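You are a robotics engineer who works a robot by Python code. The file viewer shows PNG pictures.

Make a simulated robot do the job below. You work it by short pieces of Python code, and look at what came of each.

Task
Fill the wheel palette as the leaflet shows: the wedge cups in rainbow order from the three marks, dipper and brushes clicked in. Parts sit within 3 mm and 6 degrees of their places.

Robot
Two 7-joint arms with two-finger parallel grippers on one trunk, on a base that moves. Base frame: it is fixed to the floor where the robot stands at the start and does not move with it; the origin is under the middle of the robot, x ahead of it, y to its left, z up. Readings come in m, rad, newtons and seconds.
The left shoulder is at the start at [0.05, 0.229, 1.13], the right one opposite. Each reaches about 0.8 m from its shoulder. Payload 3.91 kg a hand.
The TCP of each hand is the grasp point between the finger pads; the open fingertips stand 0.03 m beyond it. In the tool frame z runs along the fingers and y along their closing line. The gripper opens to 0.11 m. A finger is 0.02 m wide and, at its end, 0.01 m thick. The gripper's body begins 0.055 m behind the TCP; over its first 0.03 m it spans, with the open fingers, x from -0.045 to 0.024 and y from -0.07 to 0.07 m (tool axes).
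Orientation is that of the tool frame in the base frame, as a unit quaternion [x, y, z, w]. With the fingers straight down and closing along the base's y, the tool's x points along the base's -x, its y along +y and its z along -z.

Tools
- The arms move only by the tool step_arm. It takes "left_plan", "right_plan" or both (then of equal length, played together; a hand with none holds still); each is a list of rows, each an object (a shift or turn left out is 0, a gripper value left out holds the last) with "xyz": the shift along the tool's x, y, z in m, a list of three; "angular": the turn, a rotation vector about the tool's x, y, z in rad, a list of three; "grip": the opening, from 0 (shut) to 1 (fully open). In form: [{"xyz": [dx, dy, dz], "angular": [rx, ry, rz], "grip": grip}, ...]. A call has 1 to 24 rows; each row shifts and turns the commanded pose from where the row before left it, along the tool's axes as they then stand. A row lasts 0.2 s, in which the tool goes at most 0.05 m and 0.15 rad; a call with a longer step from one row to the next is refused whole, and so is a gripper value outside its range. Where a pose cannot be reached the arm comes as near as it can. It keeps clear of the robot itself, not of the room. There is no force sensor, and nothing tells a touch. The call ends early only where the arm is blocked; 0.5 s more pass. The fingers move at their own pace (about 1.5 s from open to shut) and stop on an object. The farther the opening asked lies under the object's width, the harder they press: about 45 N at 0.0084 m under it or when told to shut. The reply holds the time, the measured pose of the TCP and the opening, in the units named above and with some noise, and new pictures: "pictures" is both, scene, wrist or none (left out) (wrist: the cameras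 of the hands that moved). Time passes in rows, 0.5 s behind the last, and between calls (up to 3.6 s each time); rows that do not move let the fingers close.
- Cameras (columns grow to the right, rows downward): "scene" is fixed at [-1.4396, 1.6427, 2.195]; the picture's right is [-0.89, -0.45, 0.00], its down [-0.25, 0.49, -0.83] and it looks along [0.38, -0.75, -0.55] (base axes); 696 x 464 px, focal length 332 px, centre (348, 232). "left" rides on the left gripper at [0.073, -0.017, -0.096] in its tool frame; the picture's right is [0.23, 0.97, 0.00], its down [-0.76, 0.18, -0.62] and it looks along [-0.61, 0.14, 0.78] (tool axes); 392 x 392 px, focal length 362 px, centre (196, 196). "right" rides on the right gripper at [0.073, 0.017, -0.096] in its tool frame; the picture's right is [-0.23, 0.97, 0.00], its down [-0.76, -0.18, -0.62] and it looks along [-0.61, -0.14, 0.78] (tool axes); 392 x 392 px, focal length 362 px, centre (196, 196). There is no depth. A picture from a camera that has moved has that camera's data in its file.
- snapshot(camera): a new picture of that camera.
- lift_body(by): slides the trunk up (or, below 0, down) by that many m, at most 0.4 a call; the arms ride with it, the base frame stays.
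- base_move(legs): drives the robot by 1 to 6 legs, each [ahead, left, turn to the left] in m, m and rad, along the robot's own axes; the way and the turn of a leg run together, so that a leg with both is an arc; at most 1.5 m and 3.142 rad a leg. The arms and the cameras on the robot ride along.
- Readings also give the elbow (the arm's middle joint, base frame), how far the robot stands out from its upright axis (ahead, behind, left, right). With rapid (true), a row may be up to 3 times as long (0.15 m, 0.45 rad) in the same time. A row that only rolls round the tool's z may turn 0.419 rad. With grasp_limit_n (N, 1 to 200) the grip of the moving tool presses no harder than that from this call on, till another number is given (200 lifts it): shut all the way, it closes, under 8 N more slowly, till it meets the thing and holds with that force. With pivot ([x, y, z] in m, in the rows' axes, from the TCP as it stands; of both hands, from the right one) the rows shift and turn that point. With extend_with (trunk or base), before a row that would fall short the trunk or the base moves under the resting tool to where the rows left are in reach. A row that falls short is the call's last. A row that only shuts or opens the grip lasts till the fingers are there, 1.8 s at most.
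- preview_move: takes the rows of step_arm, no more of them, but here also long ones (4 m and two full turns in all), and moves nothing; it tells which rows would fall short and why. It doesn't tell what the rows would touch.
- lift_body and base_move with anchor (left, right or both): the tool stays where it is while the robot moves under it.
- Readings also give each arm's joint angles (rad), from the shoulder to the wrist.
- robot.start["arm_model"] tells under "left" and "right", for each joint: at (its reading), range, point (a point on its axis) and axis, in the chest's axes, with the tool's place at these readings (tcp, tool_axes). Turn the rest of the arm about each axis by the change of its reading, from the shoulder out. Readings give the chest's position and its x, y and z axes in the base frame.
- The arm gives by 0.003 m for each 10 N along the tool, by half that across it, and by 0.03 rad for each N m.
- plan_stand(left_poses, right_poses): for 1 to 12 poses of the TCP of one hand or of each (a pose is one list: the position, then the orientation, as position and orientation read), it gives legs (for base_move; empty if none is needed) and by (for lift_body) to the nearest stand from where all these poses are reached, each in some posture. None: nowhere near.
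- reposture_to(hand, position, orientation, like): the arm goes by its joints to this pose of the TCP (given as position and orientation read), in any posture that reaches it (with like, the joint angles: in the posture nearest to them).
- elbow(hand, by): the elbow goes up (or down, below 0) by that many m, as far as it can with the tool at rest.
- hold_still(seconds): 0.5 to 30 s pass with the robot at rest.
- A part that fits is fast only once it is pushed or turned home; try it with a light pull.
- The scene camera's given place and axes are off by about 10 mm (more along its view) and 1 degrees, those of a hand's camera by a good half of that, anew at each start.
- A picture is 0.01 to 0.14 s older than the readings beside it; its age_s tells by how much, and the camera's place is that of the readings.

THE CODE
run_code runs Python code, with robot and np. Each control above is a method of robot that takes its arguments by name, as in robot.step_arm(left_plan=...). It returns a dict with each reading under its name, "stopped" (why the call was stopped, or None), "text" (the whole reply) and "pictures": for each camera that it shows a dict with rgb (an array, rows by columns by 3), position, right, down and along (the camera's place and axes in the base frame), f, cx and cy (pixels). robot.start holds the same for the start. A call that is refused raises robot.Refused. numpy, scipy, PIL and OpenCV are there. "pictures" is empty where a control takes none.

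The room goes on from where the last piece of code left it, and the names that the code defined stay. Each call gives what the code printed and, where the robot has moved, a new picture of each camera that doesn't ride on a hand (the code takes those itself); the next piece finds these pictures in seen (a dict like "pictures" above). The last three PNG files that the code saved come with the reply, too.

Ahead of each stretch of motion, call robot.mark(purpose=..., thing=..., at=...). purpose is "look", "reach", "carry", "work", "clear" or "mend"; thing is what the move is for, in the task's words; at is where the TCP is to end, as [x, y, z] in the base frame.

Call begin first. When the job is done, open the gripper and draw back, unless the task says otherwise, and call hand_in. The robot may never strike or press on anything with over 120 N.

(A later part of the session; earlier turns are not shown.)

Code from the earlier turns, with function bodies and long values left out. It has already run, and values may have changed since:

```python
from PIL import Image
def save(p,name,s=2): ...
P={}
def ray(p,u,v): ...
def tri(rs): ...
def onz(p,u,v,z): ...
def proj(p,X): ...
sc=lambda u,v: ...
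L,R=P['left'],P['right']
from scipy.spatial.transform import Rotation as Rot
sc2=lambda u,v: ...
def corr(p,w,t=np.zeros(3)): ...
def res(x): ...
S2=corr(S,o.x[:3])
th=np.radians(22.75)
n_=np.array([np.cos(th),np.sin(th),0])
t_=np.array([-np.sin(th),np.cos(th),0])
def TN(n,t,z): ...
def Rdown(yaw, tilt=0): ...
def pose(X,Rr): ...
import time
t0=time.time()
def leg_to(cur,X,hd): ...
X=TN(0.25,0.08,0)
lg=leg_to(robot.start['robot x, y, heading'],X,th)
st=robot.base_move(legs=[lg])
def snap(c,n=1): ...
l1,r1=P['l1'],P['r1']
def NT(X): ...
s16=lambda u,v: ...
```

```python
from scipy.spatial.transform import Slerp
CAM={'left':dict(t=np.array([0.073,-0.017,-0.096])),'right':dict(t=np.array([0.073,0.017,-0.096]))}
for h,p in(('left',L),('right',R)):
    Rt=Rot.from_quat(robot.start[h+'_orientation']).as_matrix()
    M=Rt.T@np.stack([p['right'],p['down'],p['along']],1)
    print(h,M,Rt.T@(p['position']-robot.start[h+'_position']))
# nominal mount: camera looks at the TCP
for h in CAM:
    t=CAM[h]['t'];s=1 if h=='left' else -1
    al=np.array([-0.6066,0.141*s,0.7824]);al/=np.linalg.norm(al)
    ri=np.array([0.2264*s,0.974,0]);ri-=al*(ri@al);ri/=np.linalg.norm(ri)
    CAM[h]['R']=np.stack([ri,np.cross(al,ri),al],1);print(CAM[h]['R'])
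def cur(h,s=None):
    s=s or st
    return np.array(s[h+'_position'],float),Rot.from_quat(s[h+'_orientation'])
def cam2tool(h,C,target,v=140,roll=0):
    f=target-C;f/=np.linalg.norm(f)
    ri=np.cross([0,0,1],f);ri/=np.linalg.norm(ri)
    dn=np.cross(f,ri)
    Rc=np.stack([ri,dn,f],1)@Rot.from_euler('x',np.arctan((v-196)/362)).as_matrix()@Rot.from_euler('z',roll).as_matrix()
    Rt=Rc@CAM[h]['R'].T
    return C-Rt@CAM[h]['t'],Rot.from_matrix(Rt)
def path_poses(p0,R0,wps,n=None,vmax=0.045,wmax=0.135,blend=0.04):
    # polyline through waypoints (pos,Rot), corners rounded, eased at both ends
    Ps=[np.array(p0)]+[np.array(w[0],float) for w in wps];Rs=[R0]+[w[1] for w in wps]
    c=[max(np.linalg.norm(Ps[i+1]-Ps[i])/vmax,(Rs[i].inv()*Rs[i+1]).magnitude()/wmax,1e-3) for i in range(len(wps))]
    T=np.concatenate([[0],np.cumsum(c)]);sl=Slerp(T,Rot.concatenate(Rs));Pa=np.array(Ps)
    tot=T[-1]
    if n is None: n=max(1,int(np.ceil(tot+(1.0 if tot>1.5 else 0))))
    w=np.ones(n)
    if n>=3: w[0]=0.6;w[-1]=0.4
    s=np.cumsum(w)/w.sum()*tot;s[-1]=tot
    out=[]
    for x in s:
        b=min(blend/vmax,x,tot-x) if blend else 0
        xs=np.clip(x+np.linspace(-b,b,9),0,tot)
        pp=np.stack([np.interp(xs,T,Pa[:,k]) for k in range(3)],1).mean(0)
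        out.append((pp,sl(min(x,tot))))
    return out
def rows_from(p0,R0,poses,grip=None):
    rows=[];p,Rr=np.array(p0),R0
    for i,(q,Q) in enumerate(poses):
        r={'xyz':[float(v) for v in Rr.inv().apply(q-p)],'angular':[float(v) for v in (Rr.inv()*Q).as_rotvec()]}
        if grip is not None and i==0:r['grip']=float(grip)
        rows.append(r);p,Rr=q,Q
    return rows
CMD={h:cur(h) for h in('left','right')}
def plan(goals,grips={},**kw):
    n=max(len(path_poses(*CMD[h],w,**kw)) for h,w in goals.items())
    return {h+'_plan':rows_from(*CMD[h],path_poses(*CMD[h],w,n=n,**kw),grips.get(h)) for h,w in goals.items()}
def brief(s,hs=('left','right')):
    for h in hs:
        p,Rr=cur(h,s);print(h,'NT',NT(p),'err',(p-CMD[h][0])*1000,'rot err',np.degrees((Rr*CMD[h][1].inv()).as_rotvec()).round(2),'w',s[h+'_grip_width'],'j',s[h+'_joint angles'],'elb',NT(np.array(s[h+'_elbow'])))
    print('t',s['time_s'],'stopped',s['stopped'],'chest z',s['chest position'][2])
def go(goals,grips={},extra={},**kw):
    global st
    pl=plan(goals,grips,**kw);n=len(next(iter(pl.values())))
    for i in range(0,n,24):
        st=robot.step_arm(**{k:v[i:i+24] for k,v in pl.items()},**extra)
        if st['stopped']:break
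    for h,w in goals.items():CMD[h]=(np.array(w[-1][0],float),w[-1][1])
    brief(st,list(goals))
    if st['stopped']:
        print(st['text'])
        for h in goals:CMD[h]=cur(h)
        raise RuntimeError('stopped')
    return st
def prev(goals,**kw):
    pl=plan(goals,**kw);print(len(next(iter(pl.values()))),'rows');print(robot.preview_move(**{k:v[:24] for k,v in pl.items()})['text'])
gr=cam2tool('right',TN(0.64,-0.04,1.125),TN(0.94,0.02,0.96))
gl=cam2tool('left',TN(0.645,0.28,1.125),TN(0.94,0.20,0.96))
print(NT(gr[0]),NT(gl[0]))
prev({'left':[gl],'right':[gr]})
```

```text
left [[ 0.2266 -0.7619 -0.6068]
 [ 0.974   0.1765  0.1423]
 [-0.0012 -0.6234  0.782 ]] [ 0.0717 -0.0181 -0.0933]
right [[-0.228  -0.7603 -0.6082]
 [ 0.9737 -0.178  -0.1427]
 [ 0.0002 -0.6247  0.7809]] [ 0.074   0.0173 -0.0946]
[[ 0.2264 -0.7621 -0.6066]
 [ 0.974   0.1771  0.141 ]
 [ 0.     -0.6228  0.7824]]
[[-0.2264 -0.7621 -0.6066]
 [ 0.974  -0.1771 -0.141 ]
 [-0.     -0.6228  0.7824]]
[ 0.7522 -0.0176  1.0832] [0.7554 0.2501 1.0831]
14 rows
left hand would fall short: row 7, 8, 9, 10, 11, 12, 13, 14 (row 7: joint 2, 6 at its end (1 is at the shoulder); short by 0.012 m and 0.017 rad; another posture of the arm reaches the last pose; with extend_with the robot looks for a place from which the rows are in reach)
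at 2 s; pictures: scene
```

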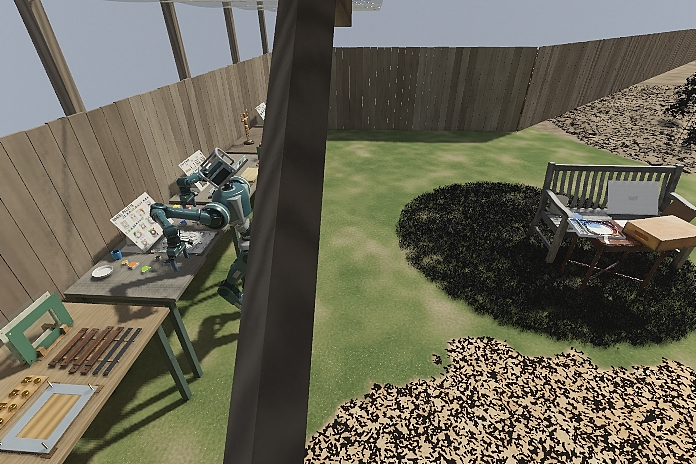

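```python
AM={h:{k:np.array(v) for k,v in robot.start['arm_model'][h].items()} for h in('left','right')}
def rodr(a,t):
    K=np.array([[0,-a[2],a[1]],[a[2],0,-a[0]],[-a[1],a[0],0]]);return np.eye(3)+np.sin(t)*K+(1-np.cos(t))*K@K
for h in AM: AM[h]['axis']=AM[h]['axis']/np.linalg.norm(AM[h]['axis'],axis=1)[:,None]
def chest(s=None):
    s=s or st
    return np.array(s['chest position']),Rot.from_matrix(np.array(s['chest axes']).T).as_matrix()
def fk(h,q,ch=None):
    A=AM[h];cp,cR=ch if ch is not None else chest()
    Rm=cR.copy();t=cp.copy();pts=[];axs=[]
    for i in range(7):
        pts.append(Rm@A['point'][i]+t);axs.append(Rm@A['axis'][i])
        Ri=rodr(A['axis'][i],q[i]-A['at'][i]);t=t+Rm@(A['point'][i]-Ri@A['point'][i]);Rm=Rm@Ri
    return Rm@A['tcp']+t,Rm@A['tool_axes'].T,np.array(pts),np.array(axs)
def ik(h,X,Rr,q0,ch=None,it=60,center=0.15):
    A=AM[h];lo,hi=A['range'].T;q=np.array(q0,float);Rg=Rr.as_matrix();mid=(lo+hi)/2;hw=(hi-lo)/2
    for k in range(it):
        p,Rm,pts,axs=fk(h,q,ch)
        e=np.concatenate([X-p,0.3*Rot.from_matrix(Rg@Rm.T).as_rotvec()])
        J=np.concatenate([np.cross(axs,p-pts).T,0.3*axs.T])
        Ji=J.T@np.linalg.inv(J@J.T+2e-4*np.eye(6))
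        g=-((q-mid)/hw)**7*center*(k<it-10)
        dq=Ji@e+(np.eye(7)-Ji@J)@g
        dq*=min(1,0.3/max(np.abs(dq).max(),1e-9));q=np.clip(q+dq,lo,hi)
    p,Rm,pts,axs=fk(h,q,ch)
    err=np.linalg.norm(X-p)+0.3*Rot.from_matrix(Rg@Rm.T).magnitude()
    return q,err,np.minimum(q-lo,hi-q),pts
for h in AM:
    p,Rm,pts,_=fk(h,st[h+'_joint angles']);print(p,st[h+'_position'],pts[3],st[h+'_elbow'])
rng=np.random.default_rng(0)
def sols(h,X,Rr,N=25,ch=None):
    lo,hi=AM[h]['range'].T;out=[]
    for i in range(N):
        q,e,mg,pts=ik(h,X,Rr,rng.uniform(lo,hi),ch)
        if e<0.002 and not any(np.abs(q-o[0]).max()<0.35 for o in out):out.append((q,mg.min(),NT(pts[3])))
    return sorted(out,key=lambda o:-o[1])
for h,g in(('left',gl),('right',gr),('left',(TN(0.78,0.17,0.84),Rdown(th))),('left',(TN(0.6,0.17,0.84),Rdown(th))),('right',(TN(0.6,0.17,0.84),Rdown(th)))):
    print(h,NT(g[0]))
    for o in sols(h,*g):print('  ',o[0].round(2),round(o[1],2),o[2].round(2))
```

```text
[0.0744 0.7488 1.058 ] [0.0741, 0.7481, 1.0581] [0.3453 0.6188 1.2405] [0.3421, 0.6167, 1.2395]
[0.532  0.2822 1.0617] [0.531, 0.2826, 1.0627] [0.6378 0.0102 1.1794] [0.6386, 0.0096, 1.1802]
left [0.7554 0.2501 1.0831]
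   [ 2.09  0.85 -1.83  1.94 -1.62  1.2  -2.51] 0.49 [0.49 0.53 1.23]
   [ 1.67  0.85 -1.31  1.94 -1.8   1.48 -2.55] 0.45 [0.52 0.53 1.16]
   [ 1.49  0.8  -1.09  1.94  1.26 -1.61  0.55] 0.4 [0.53 0.52 1.12]
   [-0.75  2.39  0.93  1.94  1.68 -0.96  0.62] 0.17 [0.47 0.51 1.29]
   [-0.75  2.39  0.92  1.94 -1.45  0.96 -2.52] 0.17 [0.47 0.51 1.3 ]
right [ 0.7522 -0.0176  1.0832]
   [ 2.08  0.61 -1.8   1.89  1.49 -1.24  0.89] 0.63 [ 0.53 -0.31  1.25]
left [0.78 0.17 0.84]
   [ 1.53  0.35 -1.84  1.3  -1.53  1.29 -2.19] 0.72 [0.6  0.39 1.11]
   [ 1.48  0.36 -1.76  1.3   1.55 -1.34  0.95] 0.67 [0.59 0.4  1.1 ]
   [ 1.1   0.31 -1.12  1.3   1.05 -1.71  0.85] 0.3 [0.57 0.38 1.  ]
   [ 0.91  0.17 -0.76  1.3   0.71 -1.89  0.7 ] 0.12 [0.55 0.35 0.95]
left [0.6  0.17 0.84]
   [ 1.6   0.55 -1.95  2.07 -1.73  1.25 -1.6 ] 0.44 [0.57 0.45 1.13]
   [ 1.17  0.6  -1.48  2.07  1.21 -1.61  1.45] 0.4 [0.54 0.47 1.03]
right [0.6  0.17 0.84]
   [ 1.38 -0.01 -1.7   1.61 -1.76  1.45 -1.5 ] 0.39 [ 0.6  -0.13  1.07]
   [ 1.18 -0.01 -1.5   1.61  1.18 -1.65  1.58] 0.35 [ 0.58 -0.13  1.01]
   [ 1.59 -0.06 -1.9   1.61  1.57 -1.24  1.66] 0.34 [ 0.61 -0.11  1.13]
   [ 1.83 -0.18 -2.14  1.61 -1.28  0.96 -1.52] 0.22 [ 0.59 -0.08  1.2 ]
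   [ 0.81 -0.1  -1.14  1.61  0.76 -1.98  1.36] 0.03 [ 0.53 -0.1   0.92]
at 2 s; pictures: none, as the robot has not moved
```

```python
def mark(purpose,thing,X): robot.mark(purpose=purpose,thing=thing,at=[round(float(v),4) for v in X])
gr=cam2tool('right',TN(0.65,0.0,1.12),TN(0.94,0.035,0.96))
mark('look','leaflet',gr[0])
go({'right':[gr]})
P['r2']=snap('right',4)
def saverot(p,name,s=3):
    im=Image.fromarray(p['rgb'].astype(np.uint8)).rotate(180);im.resize((int(392*s),int(392*s)),Image.LANCZOS).save(name)
saverot(P['r2'],'r.png',3.5)
```

```text
right NT [0.7647 0.0133 1.0763] err [ 1.4629  0.2436 -1.1352] rot err [0.03 0.14 0.09] w 0.1101 j [1.759, 0.492, -1.461, 1.791, -1.871, 1.515, -2.196] elb [ 0.5742 -0.281   1.1895]
t 4.1 stopped None chest z 1.1331
at 4 s; pictures: scene, r.png
```

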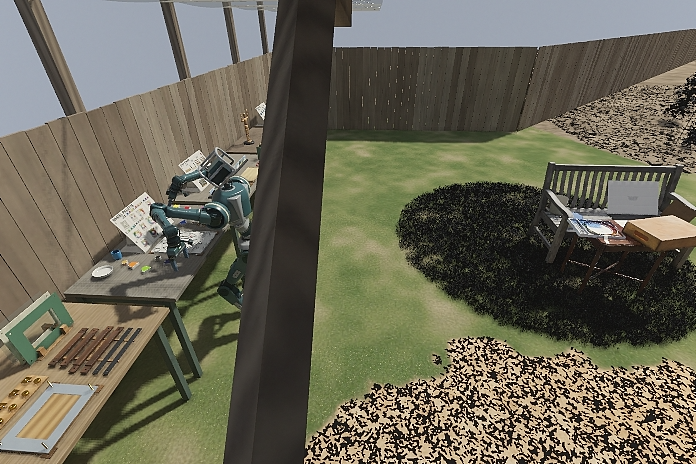

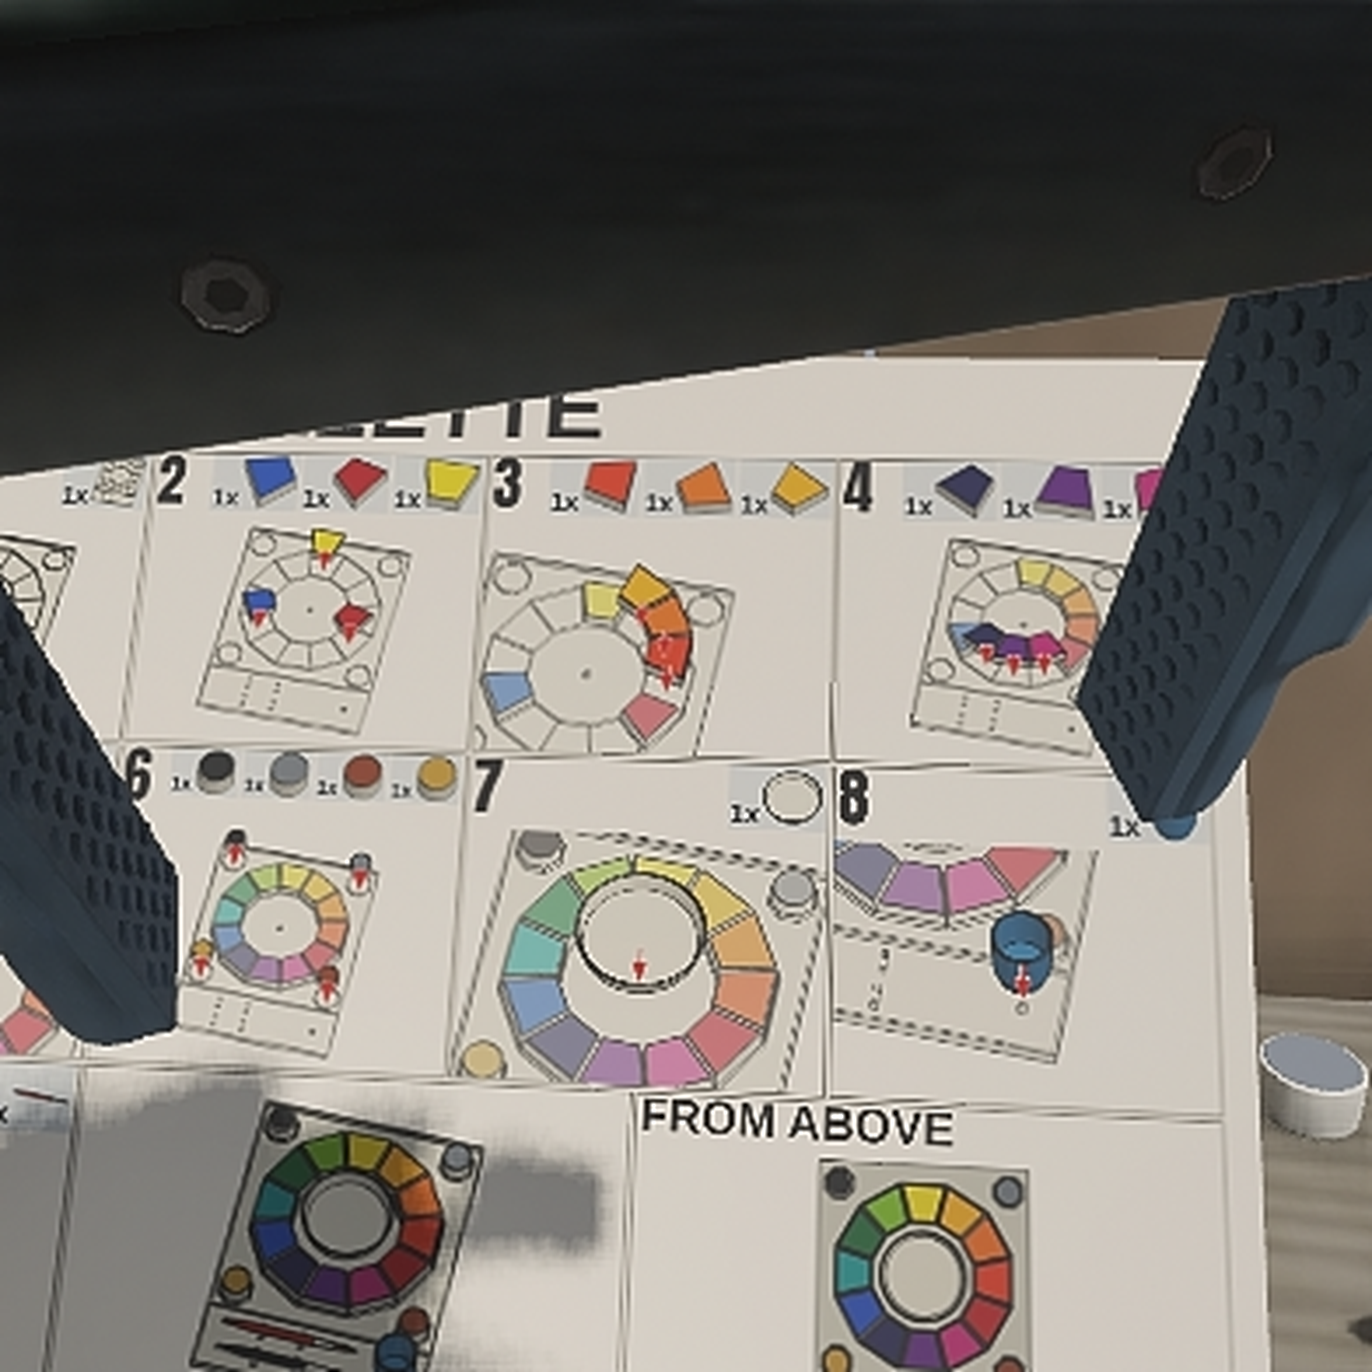

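```python
gl=cam2tool('left',TN(0.64,0.27,1.10),TN(0.925,0.235,0.935))
for o in sols('left',*gl):print('  ',o[0].round(2),round(o[1],2),o[2].round(2))
qL,e,mg,pts=ik('left',*gl,[1.67,0.85,-1.31,1.94,1.34,-1.48,0.59]);print(qL,e,mg)
q0=np.array(st['left_joint angles'])
for s in np.linspace(0,1,11):
    p,Rm,pts,_=fk('left',q0+(qL-q0)*s);print(NT(p),NT(pts[5]),NT(pts[3]))
mark('look','leaflet',gl[0])
try:
    st=robot.reposture_to(hand='left',position=[float(v) for v in gl[0]],orientation=[float(v) for v in gl[1].as_quat()],like=[float(v) for v in qL])
    CMD['left']=gl;brief(st)
    P['l2']=snap('left',4);saverot(P['l2'],'l.png',3.5)
except robot.Refused as e: print('refused',e)
```

```text
[ 1.61  0.85 -1.33  1.97 -1.89  1.52 -2.39] 0.49 [0.52 0.53 1.15]
   [ 1.59  0.84 -1.3   1.97  1.24 -1.53  0.75] 0.47 [0.52 0.52 1.14]
   [-0.8   2.41  0.91  1.97 -1.57  0.99 -2.3 ] 0.16 [0.48 0.5  1.29]
   [-0.8   2.41  0.9   1.97  1.57 -0.98  0.84] 0.15 [0.48 0.5  1.29]
[ 1.7452  0.8613 -1.4959  1.9747  1.3103 -1.4286  0.7821] 6.264219534992977e-16 [1.2218 1.2627 1.0697 0.5386 1.552  0.5785 2.2199]
[0.3596 0.6614 1.0593] [0.3595 0.6616 1.2493] [0.5592 0.4369 1.2432]
[0.3401 0.7207 1.1507] [0.3307 0.6334 1.3192] [0.5542 0.4484 1.2405]
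[0.3284 0.7444 1.2747] [0.3204 0.588  1.3823] [0.5497 0.4584 1.2373]
[0.3415 0.7189 1.4094] [0.33   0.5307 1.433 ] [0.5456 0.4674 1.2333]
[0.3914 0.6455 1.5244] [0.3586 0.4676 1.4663] [0.5421 0.4757 1.2282]
[0.4782 0.54   1.5895] [0.4033 0.4051 1.4786] [0.5388 0.4836 1.2219]
[0.5872 0.4269 1.5844] [0.459  0.3491 1.4677] [0.5355 0.4916 1.2142]
[0.6929 0.3312 1.5063] [0.5194 0.3047 1.4335] [0.5317 0.4998 1.2051]
[0.7669 0.2699 1.371 ] [0.5771 0.2753 1.3779] [0.5271 0.5086 1.1949]
[0.7886 0.2476 1.209 ] [0.6251 0.263  1.3046] [0.5212 0.518  1.1838]
[0.7524 0.2562 1.0551] [0.657 0.268 1.219] [0.5136 0.5281 1.1722]
refused it found no way there; nothing moved
at 4 s; pictures: scene
```

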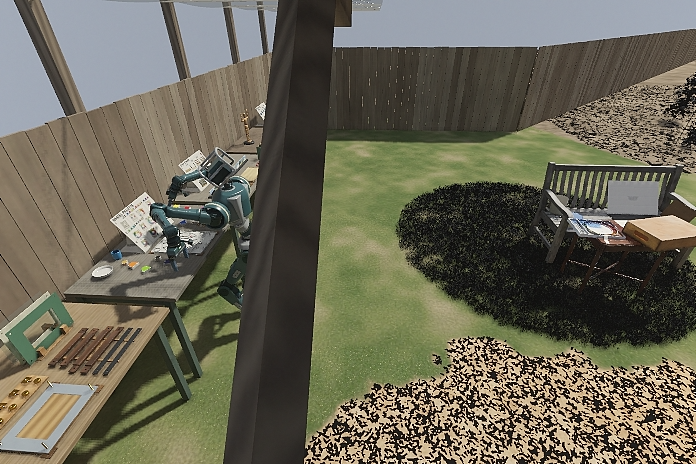

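```python
import cv2
def rect(p,n0,n1,t0,t1,z,res=0.0003,name=None,grid=0.01):
    # top view: up = +n, right = -t
    ns=np.arange(n1,n0,-res);ts=np.arange(t1,t0,-res)
    Nn,Tt=np.meshgrid(ns,ts,indexing='ij')
    X=Nn[...,None]*n_+Tt[...,None]*t_+np.array([0,0,z])
    uv=proj(p,X).astype(np.float32)-0.5
    im=cv2.remap(p['rgb'].astype(np.float32),uv[...,0],uv[...,1],cv2.INTER_CUBIC)
    im=np.clip(im,0,255).astype(np.uint8)
    if grid:
        for a in np.arange(np.ceil(n0/grid),n1/grid):
            y=int(round((n1-a*grid)/res));cv2.line(im,(0,y),(8,y),(255,0,0),1)
            if a%2==0:cv2.putText(im,'%.2f'%(a*grid),(10,y+4),0,0.4,(255,0,0),1)
        for a in np.arange(np.ceil(t0/grid),t1/grid):
            x=int(round((t1-a*grid)/res));cv2.line(im,(x,0),(x,8),(255,0,0),1)
            if a%2==0:cv2.putText(im,'%.2f'%(a*grid),(x-14,20),0,0.4,(255,0,0),1)
    if name:Image.fromarray(im).save(name)
    return im
def crop(p,u0,v0,u1,v1,name,s=None,pts=None,polys=None):
    s=s or int(1200/max(u1-u0,v1-v0))
    im=cv2.resize(np.clip(p['rgb'][v0:v1,u0:u1],0,255).astype(np.uint8),None,fx=s,fy=s,interpolation=cv2.INTER_CUBIC)
    for q in(pts if pts is not None else []):cv2.circle(im,(int((q[0]-u0)*s),int((q[1]-v0)*s)),3,(255,0,255),-1)
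    for pl in(polys or []):cv2.polylines(im,[np.round(((np.array(pl)-[u0,v0])*s-0.5)*16).astype(np.int32)],True,(0,255,0),1,cv2.LINE_AA,4)
    Image.fromarray(im).save(name);return s
rect(r1,0.56,0.9,-0.15,0.26,0.818,name='a.png')
crop(r1,180,0,380,230,'b.png',6)
crop(r1,150,230,392,300,'c.png',6)
```

```text
at 4 s; pictures: a.png, b.png, c.png
```

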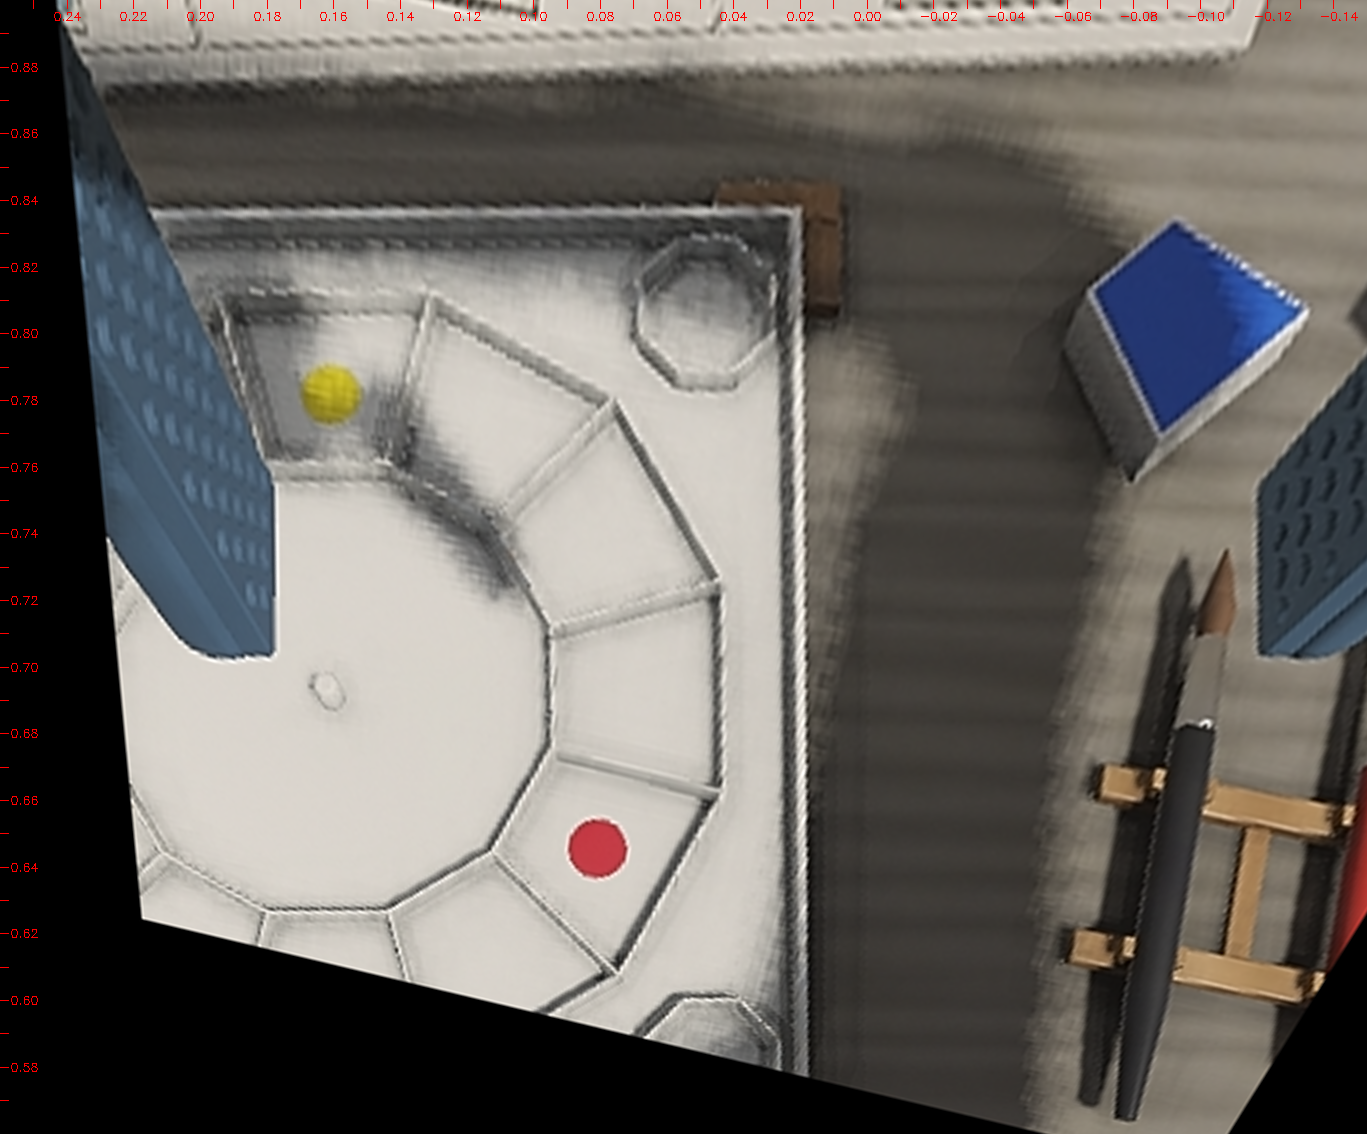

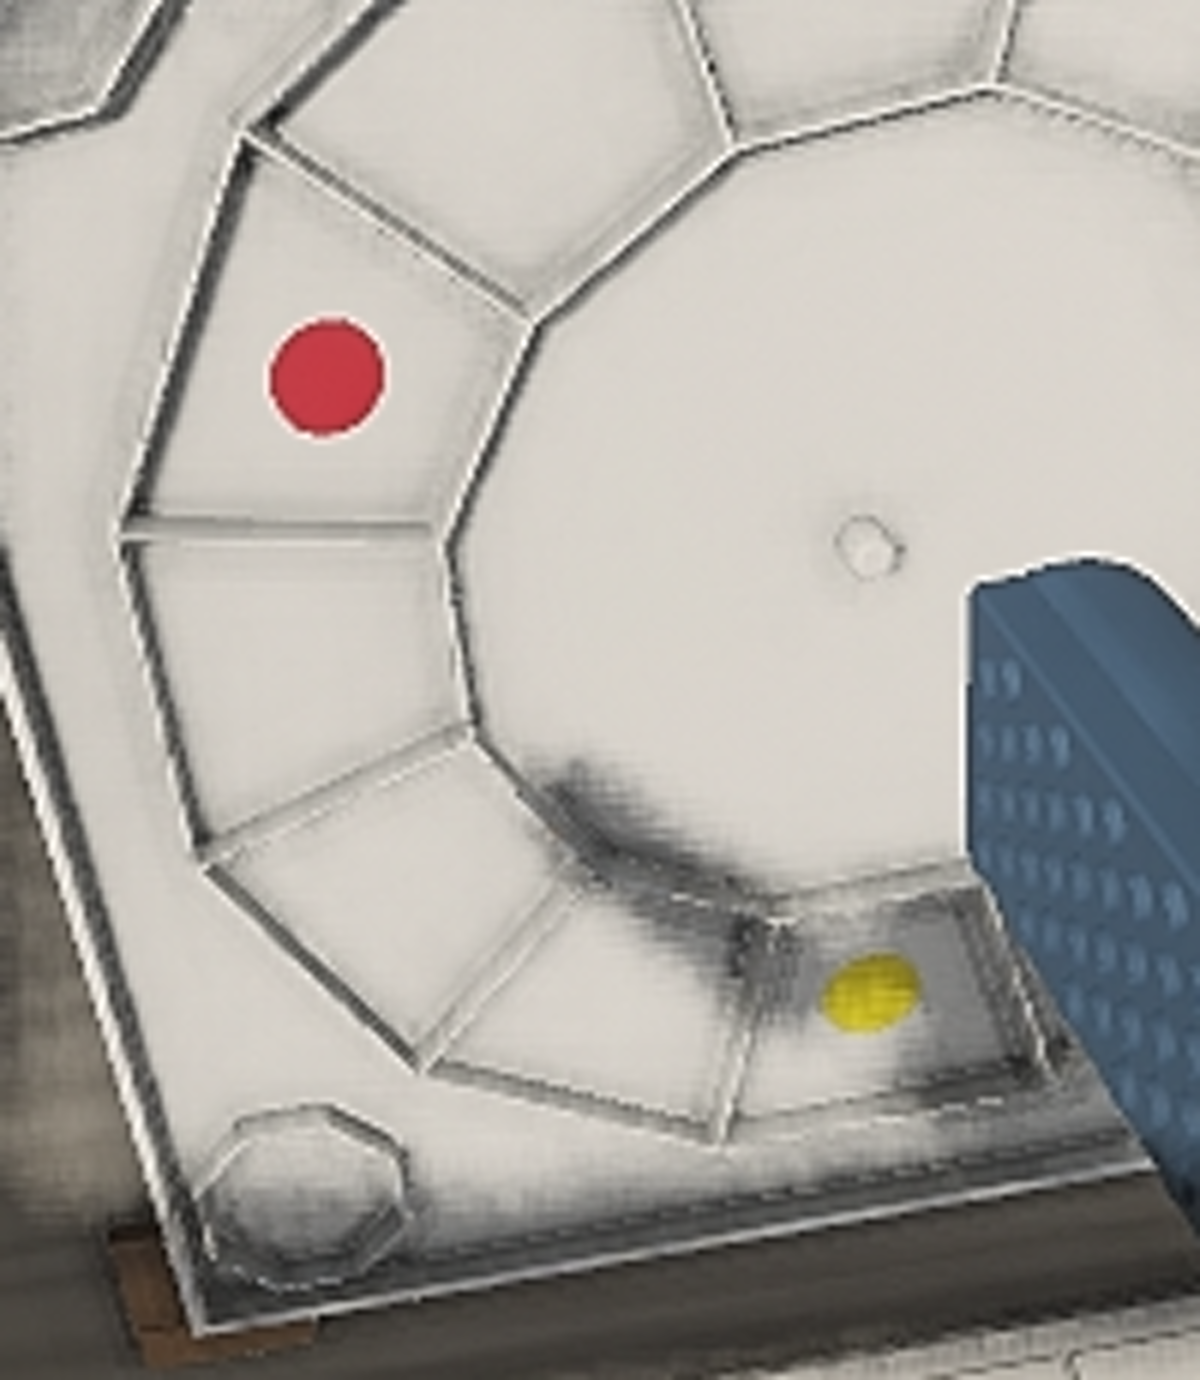

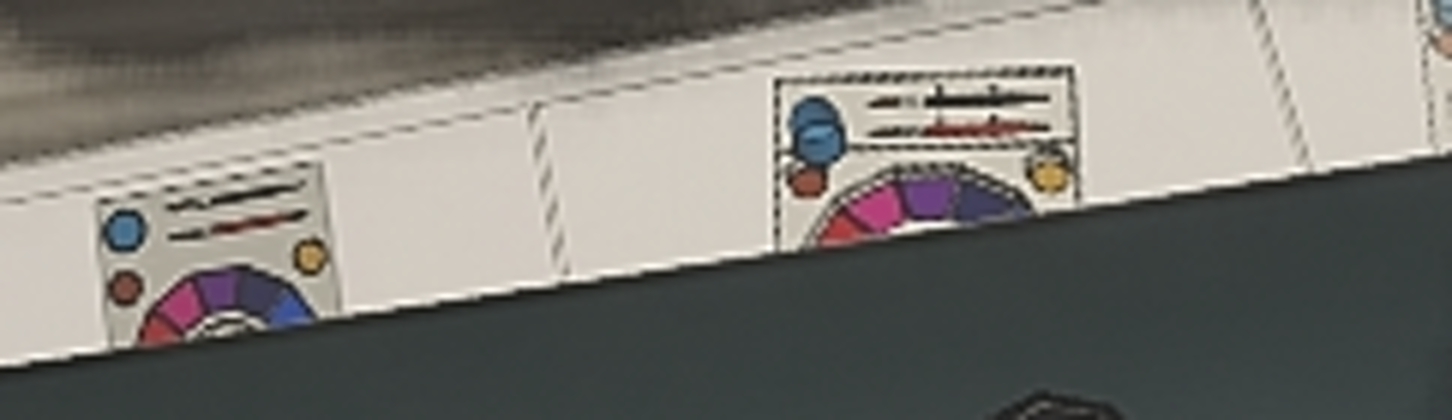

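```python
def RY(deg,tilt=0): return Rdown(th+np.radians(deg),np.radians(tilt))
g=(TN(0.745,-0.06,1.03),RY(-40,10))
prev({'right':[g]})
mark('reach','blue wedge cup',TN(0.782,-0.087,0.855))
go({'right':[g]})
P['r3']=snap('right',4);saverot(P['r3'],'r.png',3.2)
rect(P['r3'],0.5,1.15,-0.48,0.05,0.835,res=0.0005,name='a.png',grid=0.02);
```

```text
10 rows
every row is in reach
right NT [ 0.7454 -0.0606  1.0293] err [ 0.5576 -0.3676 -0.7   ] rot err [-0.11  0.04  0.04] w 0.1101 j [1.693, 0.543, -1.468, 1.639, -1.625, 1.77, -1.367] elb [ 0.5702 -0.296   1.1685]
t 6.6 stopped None chest z 1.1314
at 7 s; pictures: scene, r.png, a.png
```

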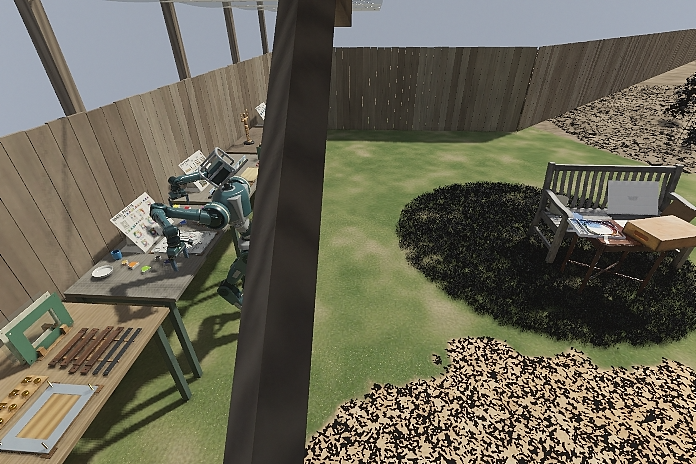

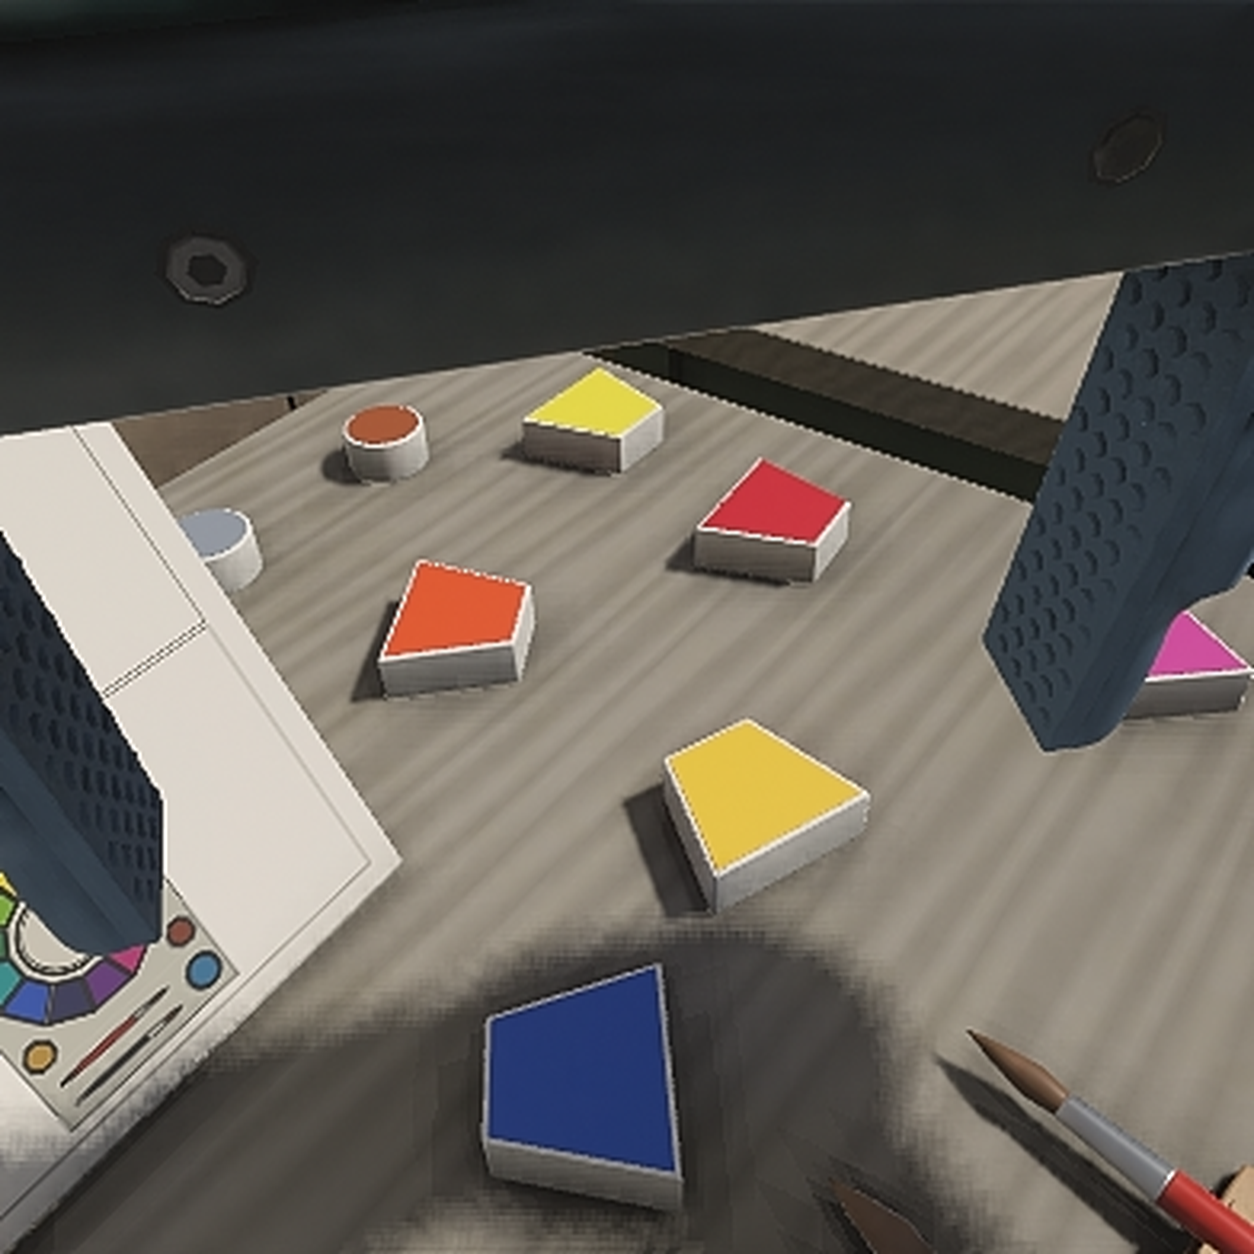

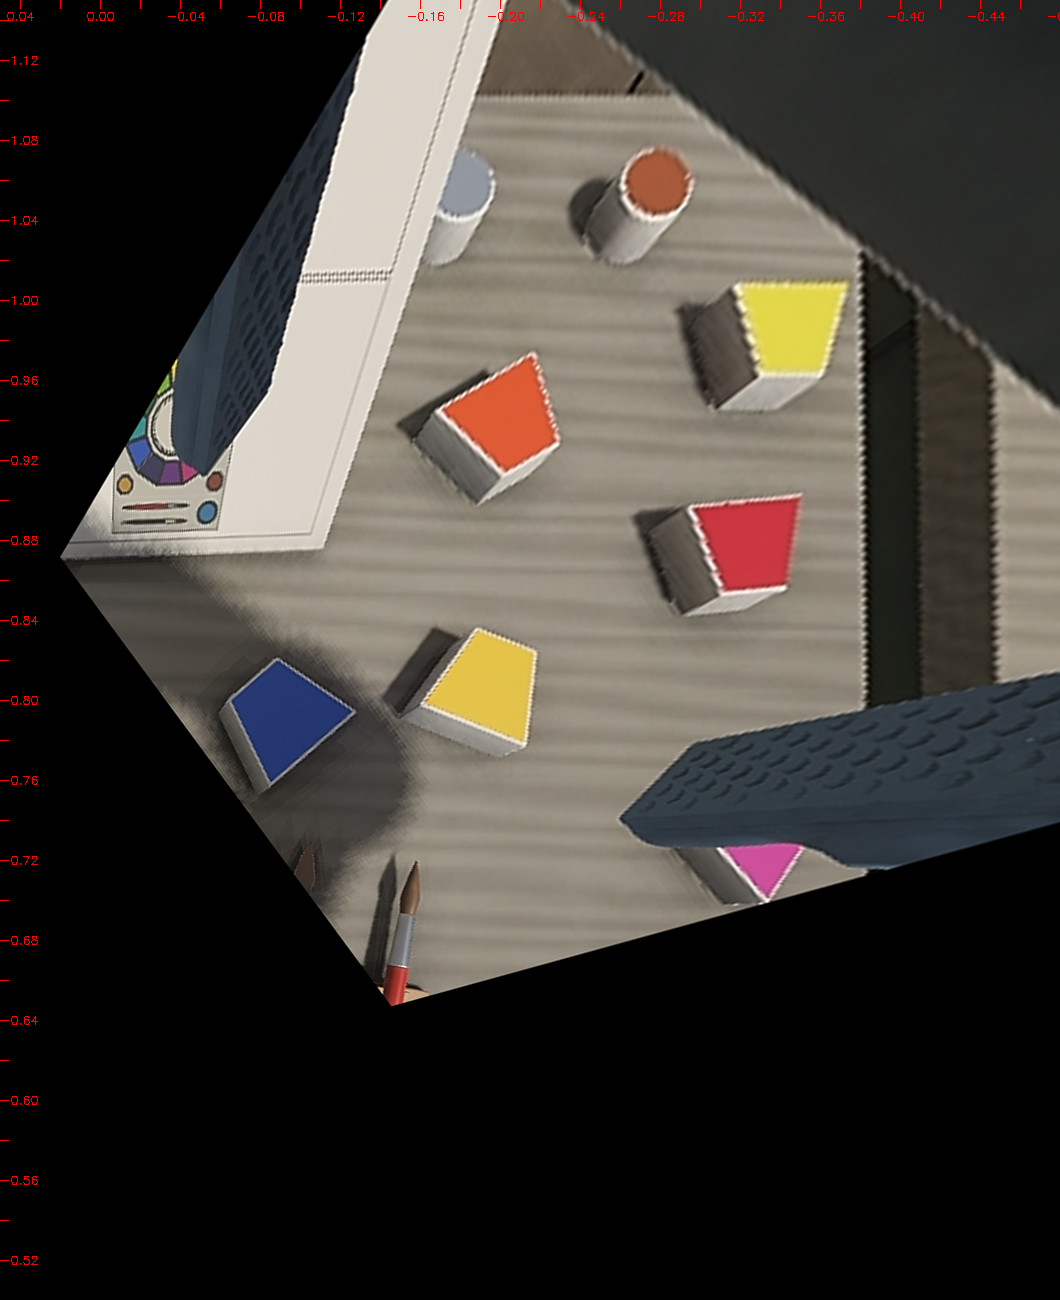

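```python
rs=[robot.snapshot(camera='right') for i in range(10)]
print(rs[0].keys());print(rs[0]['text'])
print(np.std([r['pictures']['right']['position'] for r in rs],0),np.std([r['pictures']['right']['along'] for r in rs],0),np.std([r['pictures']['right']['rgb'] for r in rs],0).mean())
from scipy import ndimage as ndi
def chroma(rgb):
    y=rgb@np.array([0.299,0.587,0.114]);return np.stack([rgb[...,2]-y,rgb[...,0]-y],-1)
def blob(p,uv,frac=0.5):
    C=chroma(p['rgb']);u,v=int(uv[0]),int(uv[1]);c0=C[max(v-2,0):v+3,max(u-2,0):u+3].mean((0,1))
    F=C@c0/(c0@c0);G=np.abs(C@np.array([-c0[1],c0[0]]))/(c0@c0)
    lab,_=ndi.label((F>frac)&(G<0.45));return lab==lab[v,u],F
def edge_pts(F,a,b,w=3.5,trim=0.14):
    d=b-a;Ln=np.linalg.norm(d);d=d/Ln;nn=np.array([d[1],-d[0]]);out=[]
    ss=np.arange(-w,w+.01,0.25)
    for s in np.arange(max(2.5,trim*Ln),Ln-max(2.5,trim*Ln),1.0):
        q=a+s*d+ss[:,None]*nn
        if q.min()<1 or q.max()>391:continue
        f=ndi.map_coordinates(F,[q[:,1]-.5,q[:,0]-.5],order=1)
        f0,f1=f[:4].mean(),f[-4:].mean()
        if abs(f0-f1)<0.2:continue
        g=(f-f1)/(f0-f1);k=np.where((g[:-1]>=.5)&(g[1:]<.5))[0]
        if len(k)!=1:continue
        k=k[0];out.append(a+s*d+(ss[k]+0.25*(g[k]-.5)/(g[k]-g[k+1]))*nn)
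    return np.array(out)
def fitline(q):
    for i in range(3):
        c=q.mean(0);nn=np.linalg.svd(q-c)[2][1];r=(q-c)@nn
        k=np.abs(r)<max(0.3,2.0*r.std())
        if k.sum()>=3:q=q[k]
    return np.array([*nn,-nn@c])
def quad(p,uv,frac=0.5):
    m,F=blob(p,uv,frac)
    c=max(cv2.findContours(m.astype(np.uint8),cv2.RETR_EXTERNAL,cv2.CHAIN_APPROX_NONE)[0],key=len);hl=cv2.convexHull(c)
    for e in np.arange(1,20,0.5):
        ap=cv2.approxPolyDP(hl,e,True)
        if len(ap)<=4:break
    Q=ap[:,0,:]+0.5
    for it in range(3):
        ls=[fitline(edge_pts(F,Q[i],Q[(i+1)%4])) for i in range(4)]
        Q=np.array([(lambda x:x[:2]/x[2])(np.cross(ls[i-1],ls[i])) for i in range(4)])
    # order: outer edge first, counter-clockwise from above
    W=np.array([onz(p,*q,0.835) for q in Q])
    if np.cross(W[1]-W[0],W[2]-W[1])[2]<0:Q=Q[::-1];W=W[::-1]
    k=np.argmin([np.linalg.norm(W[(i+3)%4]-W[(i+2)%4]) for i in range(4)])
    return np.roll(Q,-k,0)
r3=P['r3'];ro=lambda u,v,s=3.2:(392-u/s,392-v/s)
OBS=[('r1','blue',quad(r1,(293/2.5,545/2.5))),('right','cyan',quad(R,(585/2.5,555/2.5))),('right','green',quad(R,(467/2.5,628/2.5)))]
for k,uv in dict(blue=(580,1080),amber=(760,790),verm=(460,610),red=(775,505),yellow=(597,405)).items():OBS.append(('r3',k,quad(r3,ro(*uv))))
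for pn,k,Q in OBS:
    W=NT(np.array([onz(P[pn],*q,0.835) for q in Q]));print(pn,k,W.mean(0),np.linalg.norm(np.roll(W,-1,0)-W,axis=1)*1000)
for i in range(4):
    x,e=tri([ray(r1,*OBS[0][2][i]),ray(r3,*OBS[3][2][i])]);print(NT(x),np.array(e))
crop(r3,110,0,290,290,'a.png',5,polys=[o[2] for o in OBS if o[0]=='r3'])
```

```text
dict_keys(['stopped', 'text', 'taken', 'pictures'])
taken
[0. 0. 0.] [0. 0. 0.] 3.3678683447852324
r1 blue [ 0.792  -0.0866  0.835 ] [53.2239 44.8234 30.669  45.1952]
right cyan [ 0.5236 -0.2504  0.835 ] [52.7985 44.3713 29.7602 44.4405]
right green [ 0.5326 -0.3335  0.835 ] [52.1583 43.5    29.9219 43.7044]
r3 blue [ 0.7934 -0.0913  0.835 ] [54.2281 45.5164 30.7167 45.4942]
r3 amber [ 0.8093 -0.1949  0.835 ] [53.6134 45.1951 30.0997 45.1275]
r3 verm [ 0.9404 -0.2043  0.835 ] [53.017  44.8605 30.0382 44.6007]
r3 red [ 0.8775 -0.3254  0.835 ] [53.2274 44.691  30.4522 44.2832]
r3 yellow [ 0.9863 -0.3459  0.835 ] [53.6954 45.0542 29.6812 45.9661]
[ 0.7604 -0.0843  0.8314] [0.002 0.002]
[ 0.7962 -0.1256  0.8311] [0.0023 0.0023]
[ 0.8229 -0.0884  0.8302] [0.0019 0.0019]
[ 0.8025 -0.0649  0.8299] [0.0019 0.0019]
at 7 s; pictures: a.png
```

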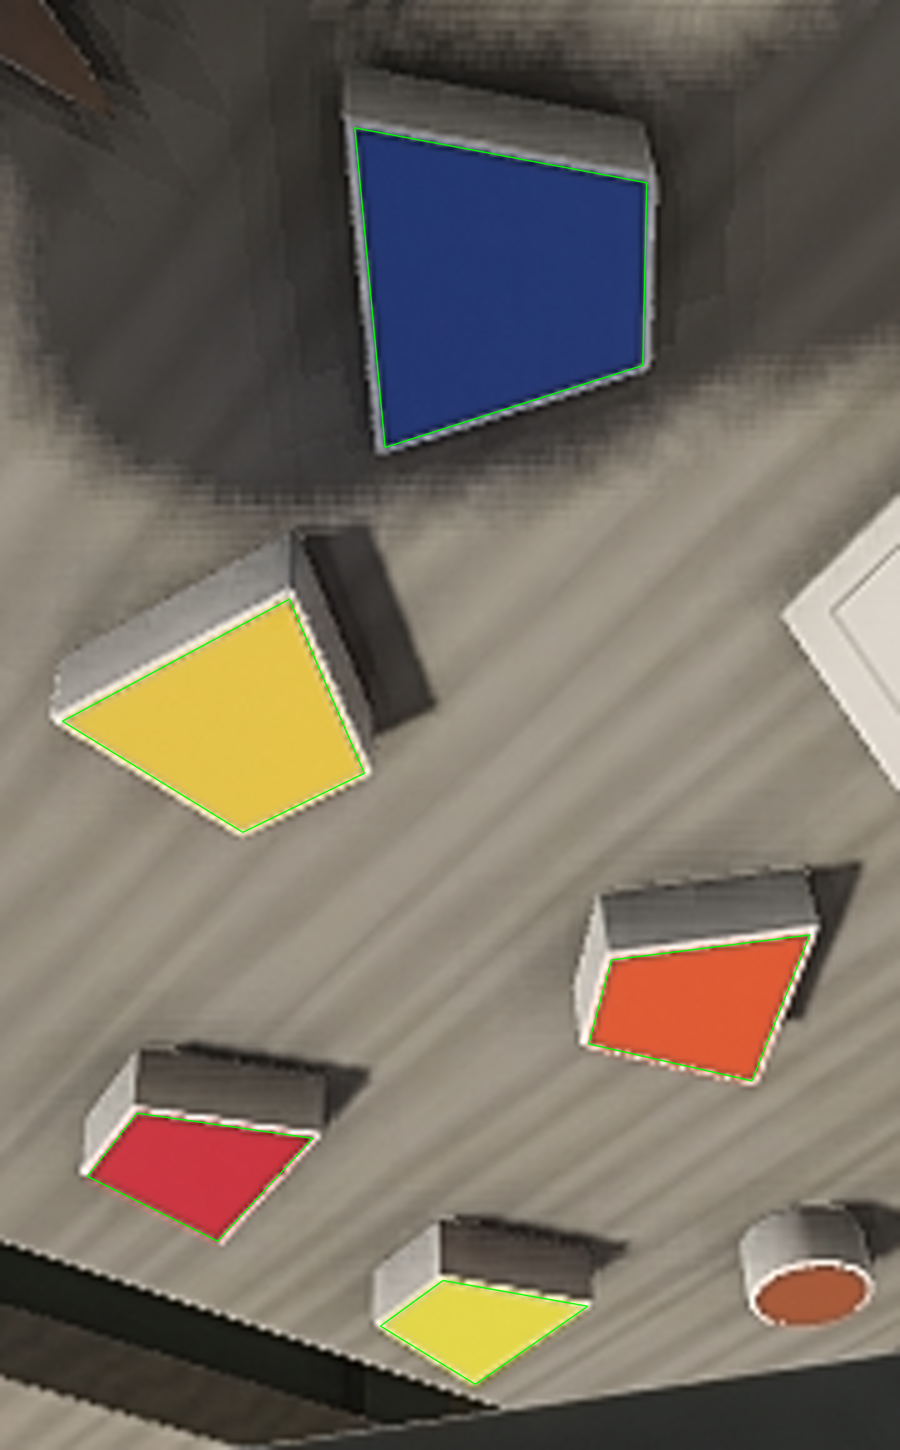

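```python
def toolof(p,h):
    Rc=Rot.from_matrix(np.stack([p['right'],p['down'],p['along']],1)).as_matrix();Rt=Rc@CAM[h]['R'].T
    return p['position']-Rt@CAM[h]['t'],Rot.from_matrix(Rt)
for pn,h,X,Rr in [('r3','right',*CMD['right']),('r3','right',*cur('right')),('r2','right',*gr),('right','right',*cur('right',robot.start)),('left','left',*cur('left',robot.start)),('r1','right',[0.531, 0.2826, 1.0627],Rot.from_quat([-0.196, 0.981, 0.0, 0.0])),('l1','left',[0.0741, 0.7481, 1.0581],Rot.from_quat([-0.195, 0.981, 0.0, 0.001]))]:
    a,b=toolof(P[pn],h);print(pn,Rr.inv().apply(a-X)*1000,np.degrees((Rr.inv()*b).as_rotvec()))
print(st['right_orientation'],st['right_position'])
for i in range(3):
    p=robot.snapshot(camera='left')['pictures']['left'];print(p['position'],p['along'],p['age_s'])
print(l1['position'],l1['along'])
print(robot.start['pictures'].keys())
crop(r3,0,130,130,330,'a.png',6);crop(r3,290,70,392,280,'b.png',6)
```

```text
r3 [-0.6268 -0.3277  1.8387] [ 0.109  -0.1463 -0.0961]
r3 [-0.1164 -0.1402  1.0382] [ 0.0052 -0.1498 -0.0406]
r2 [ 0.1824 -0.3273  1.1936] [-0.1194  0.1121  0.0598]
right [0.7936 0.0933 1.1979] [ 0.0439 -0.1341  0.0962]
left [-1.3281 -0.9365  2.6879] [-0.0799 -0.019  -0.0127]
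r1 [-1.3212 -0.3409  1.8489] [ 0.0305 -0.1114  0.1448]
l1 [0.0506 0.6594 1.5616] [-0.1303  0.0295 -0.1359]
[0.149, 0.985, -0.014, 0.086] [0.7108, 0.2324, 1.0293]
[0.013  0.7048 1.1525] [ 0.5063  0.3655 -0.7811] 0.115
[0.013  0.7048 1.1525] [ 0.5063  0.3655 -0.7811] 0.115
[0.013  0.7048 1.1525] [ 0.5063  0.3655 -0.7811] 0.115
[0.0129 0.7047 1.1524] [ 0.5062  0.3653 -0.7812]
dict_keys(['scene', 'right', 'left'])
at 7 s; pictures: a.png, b.png
```

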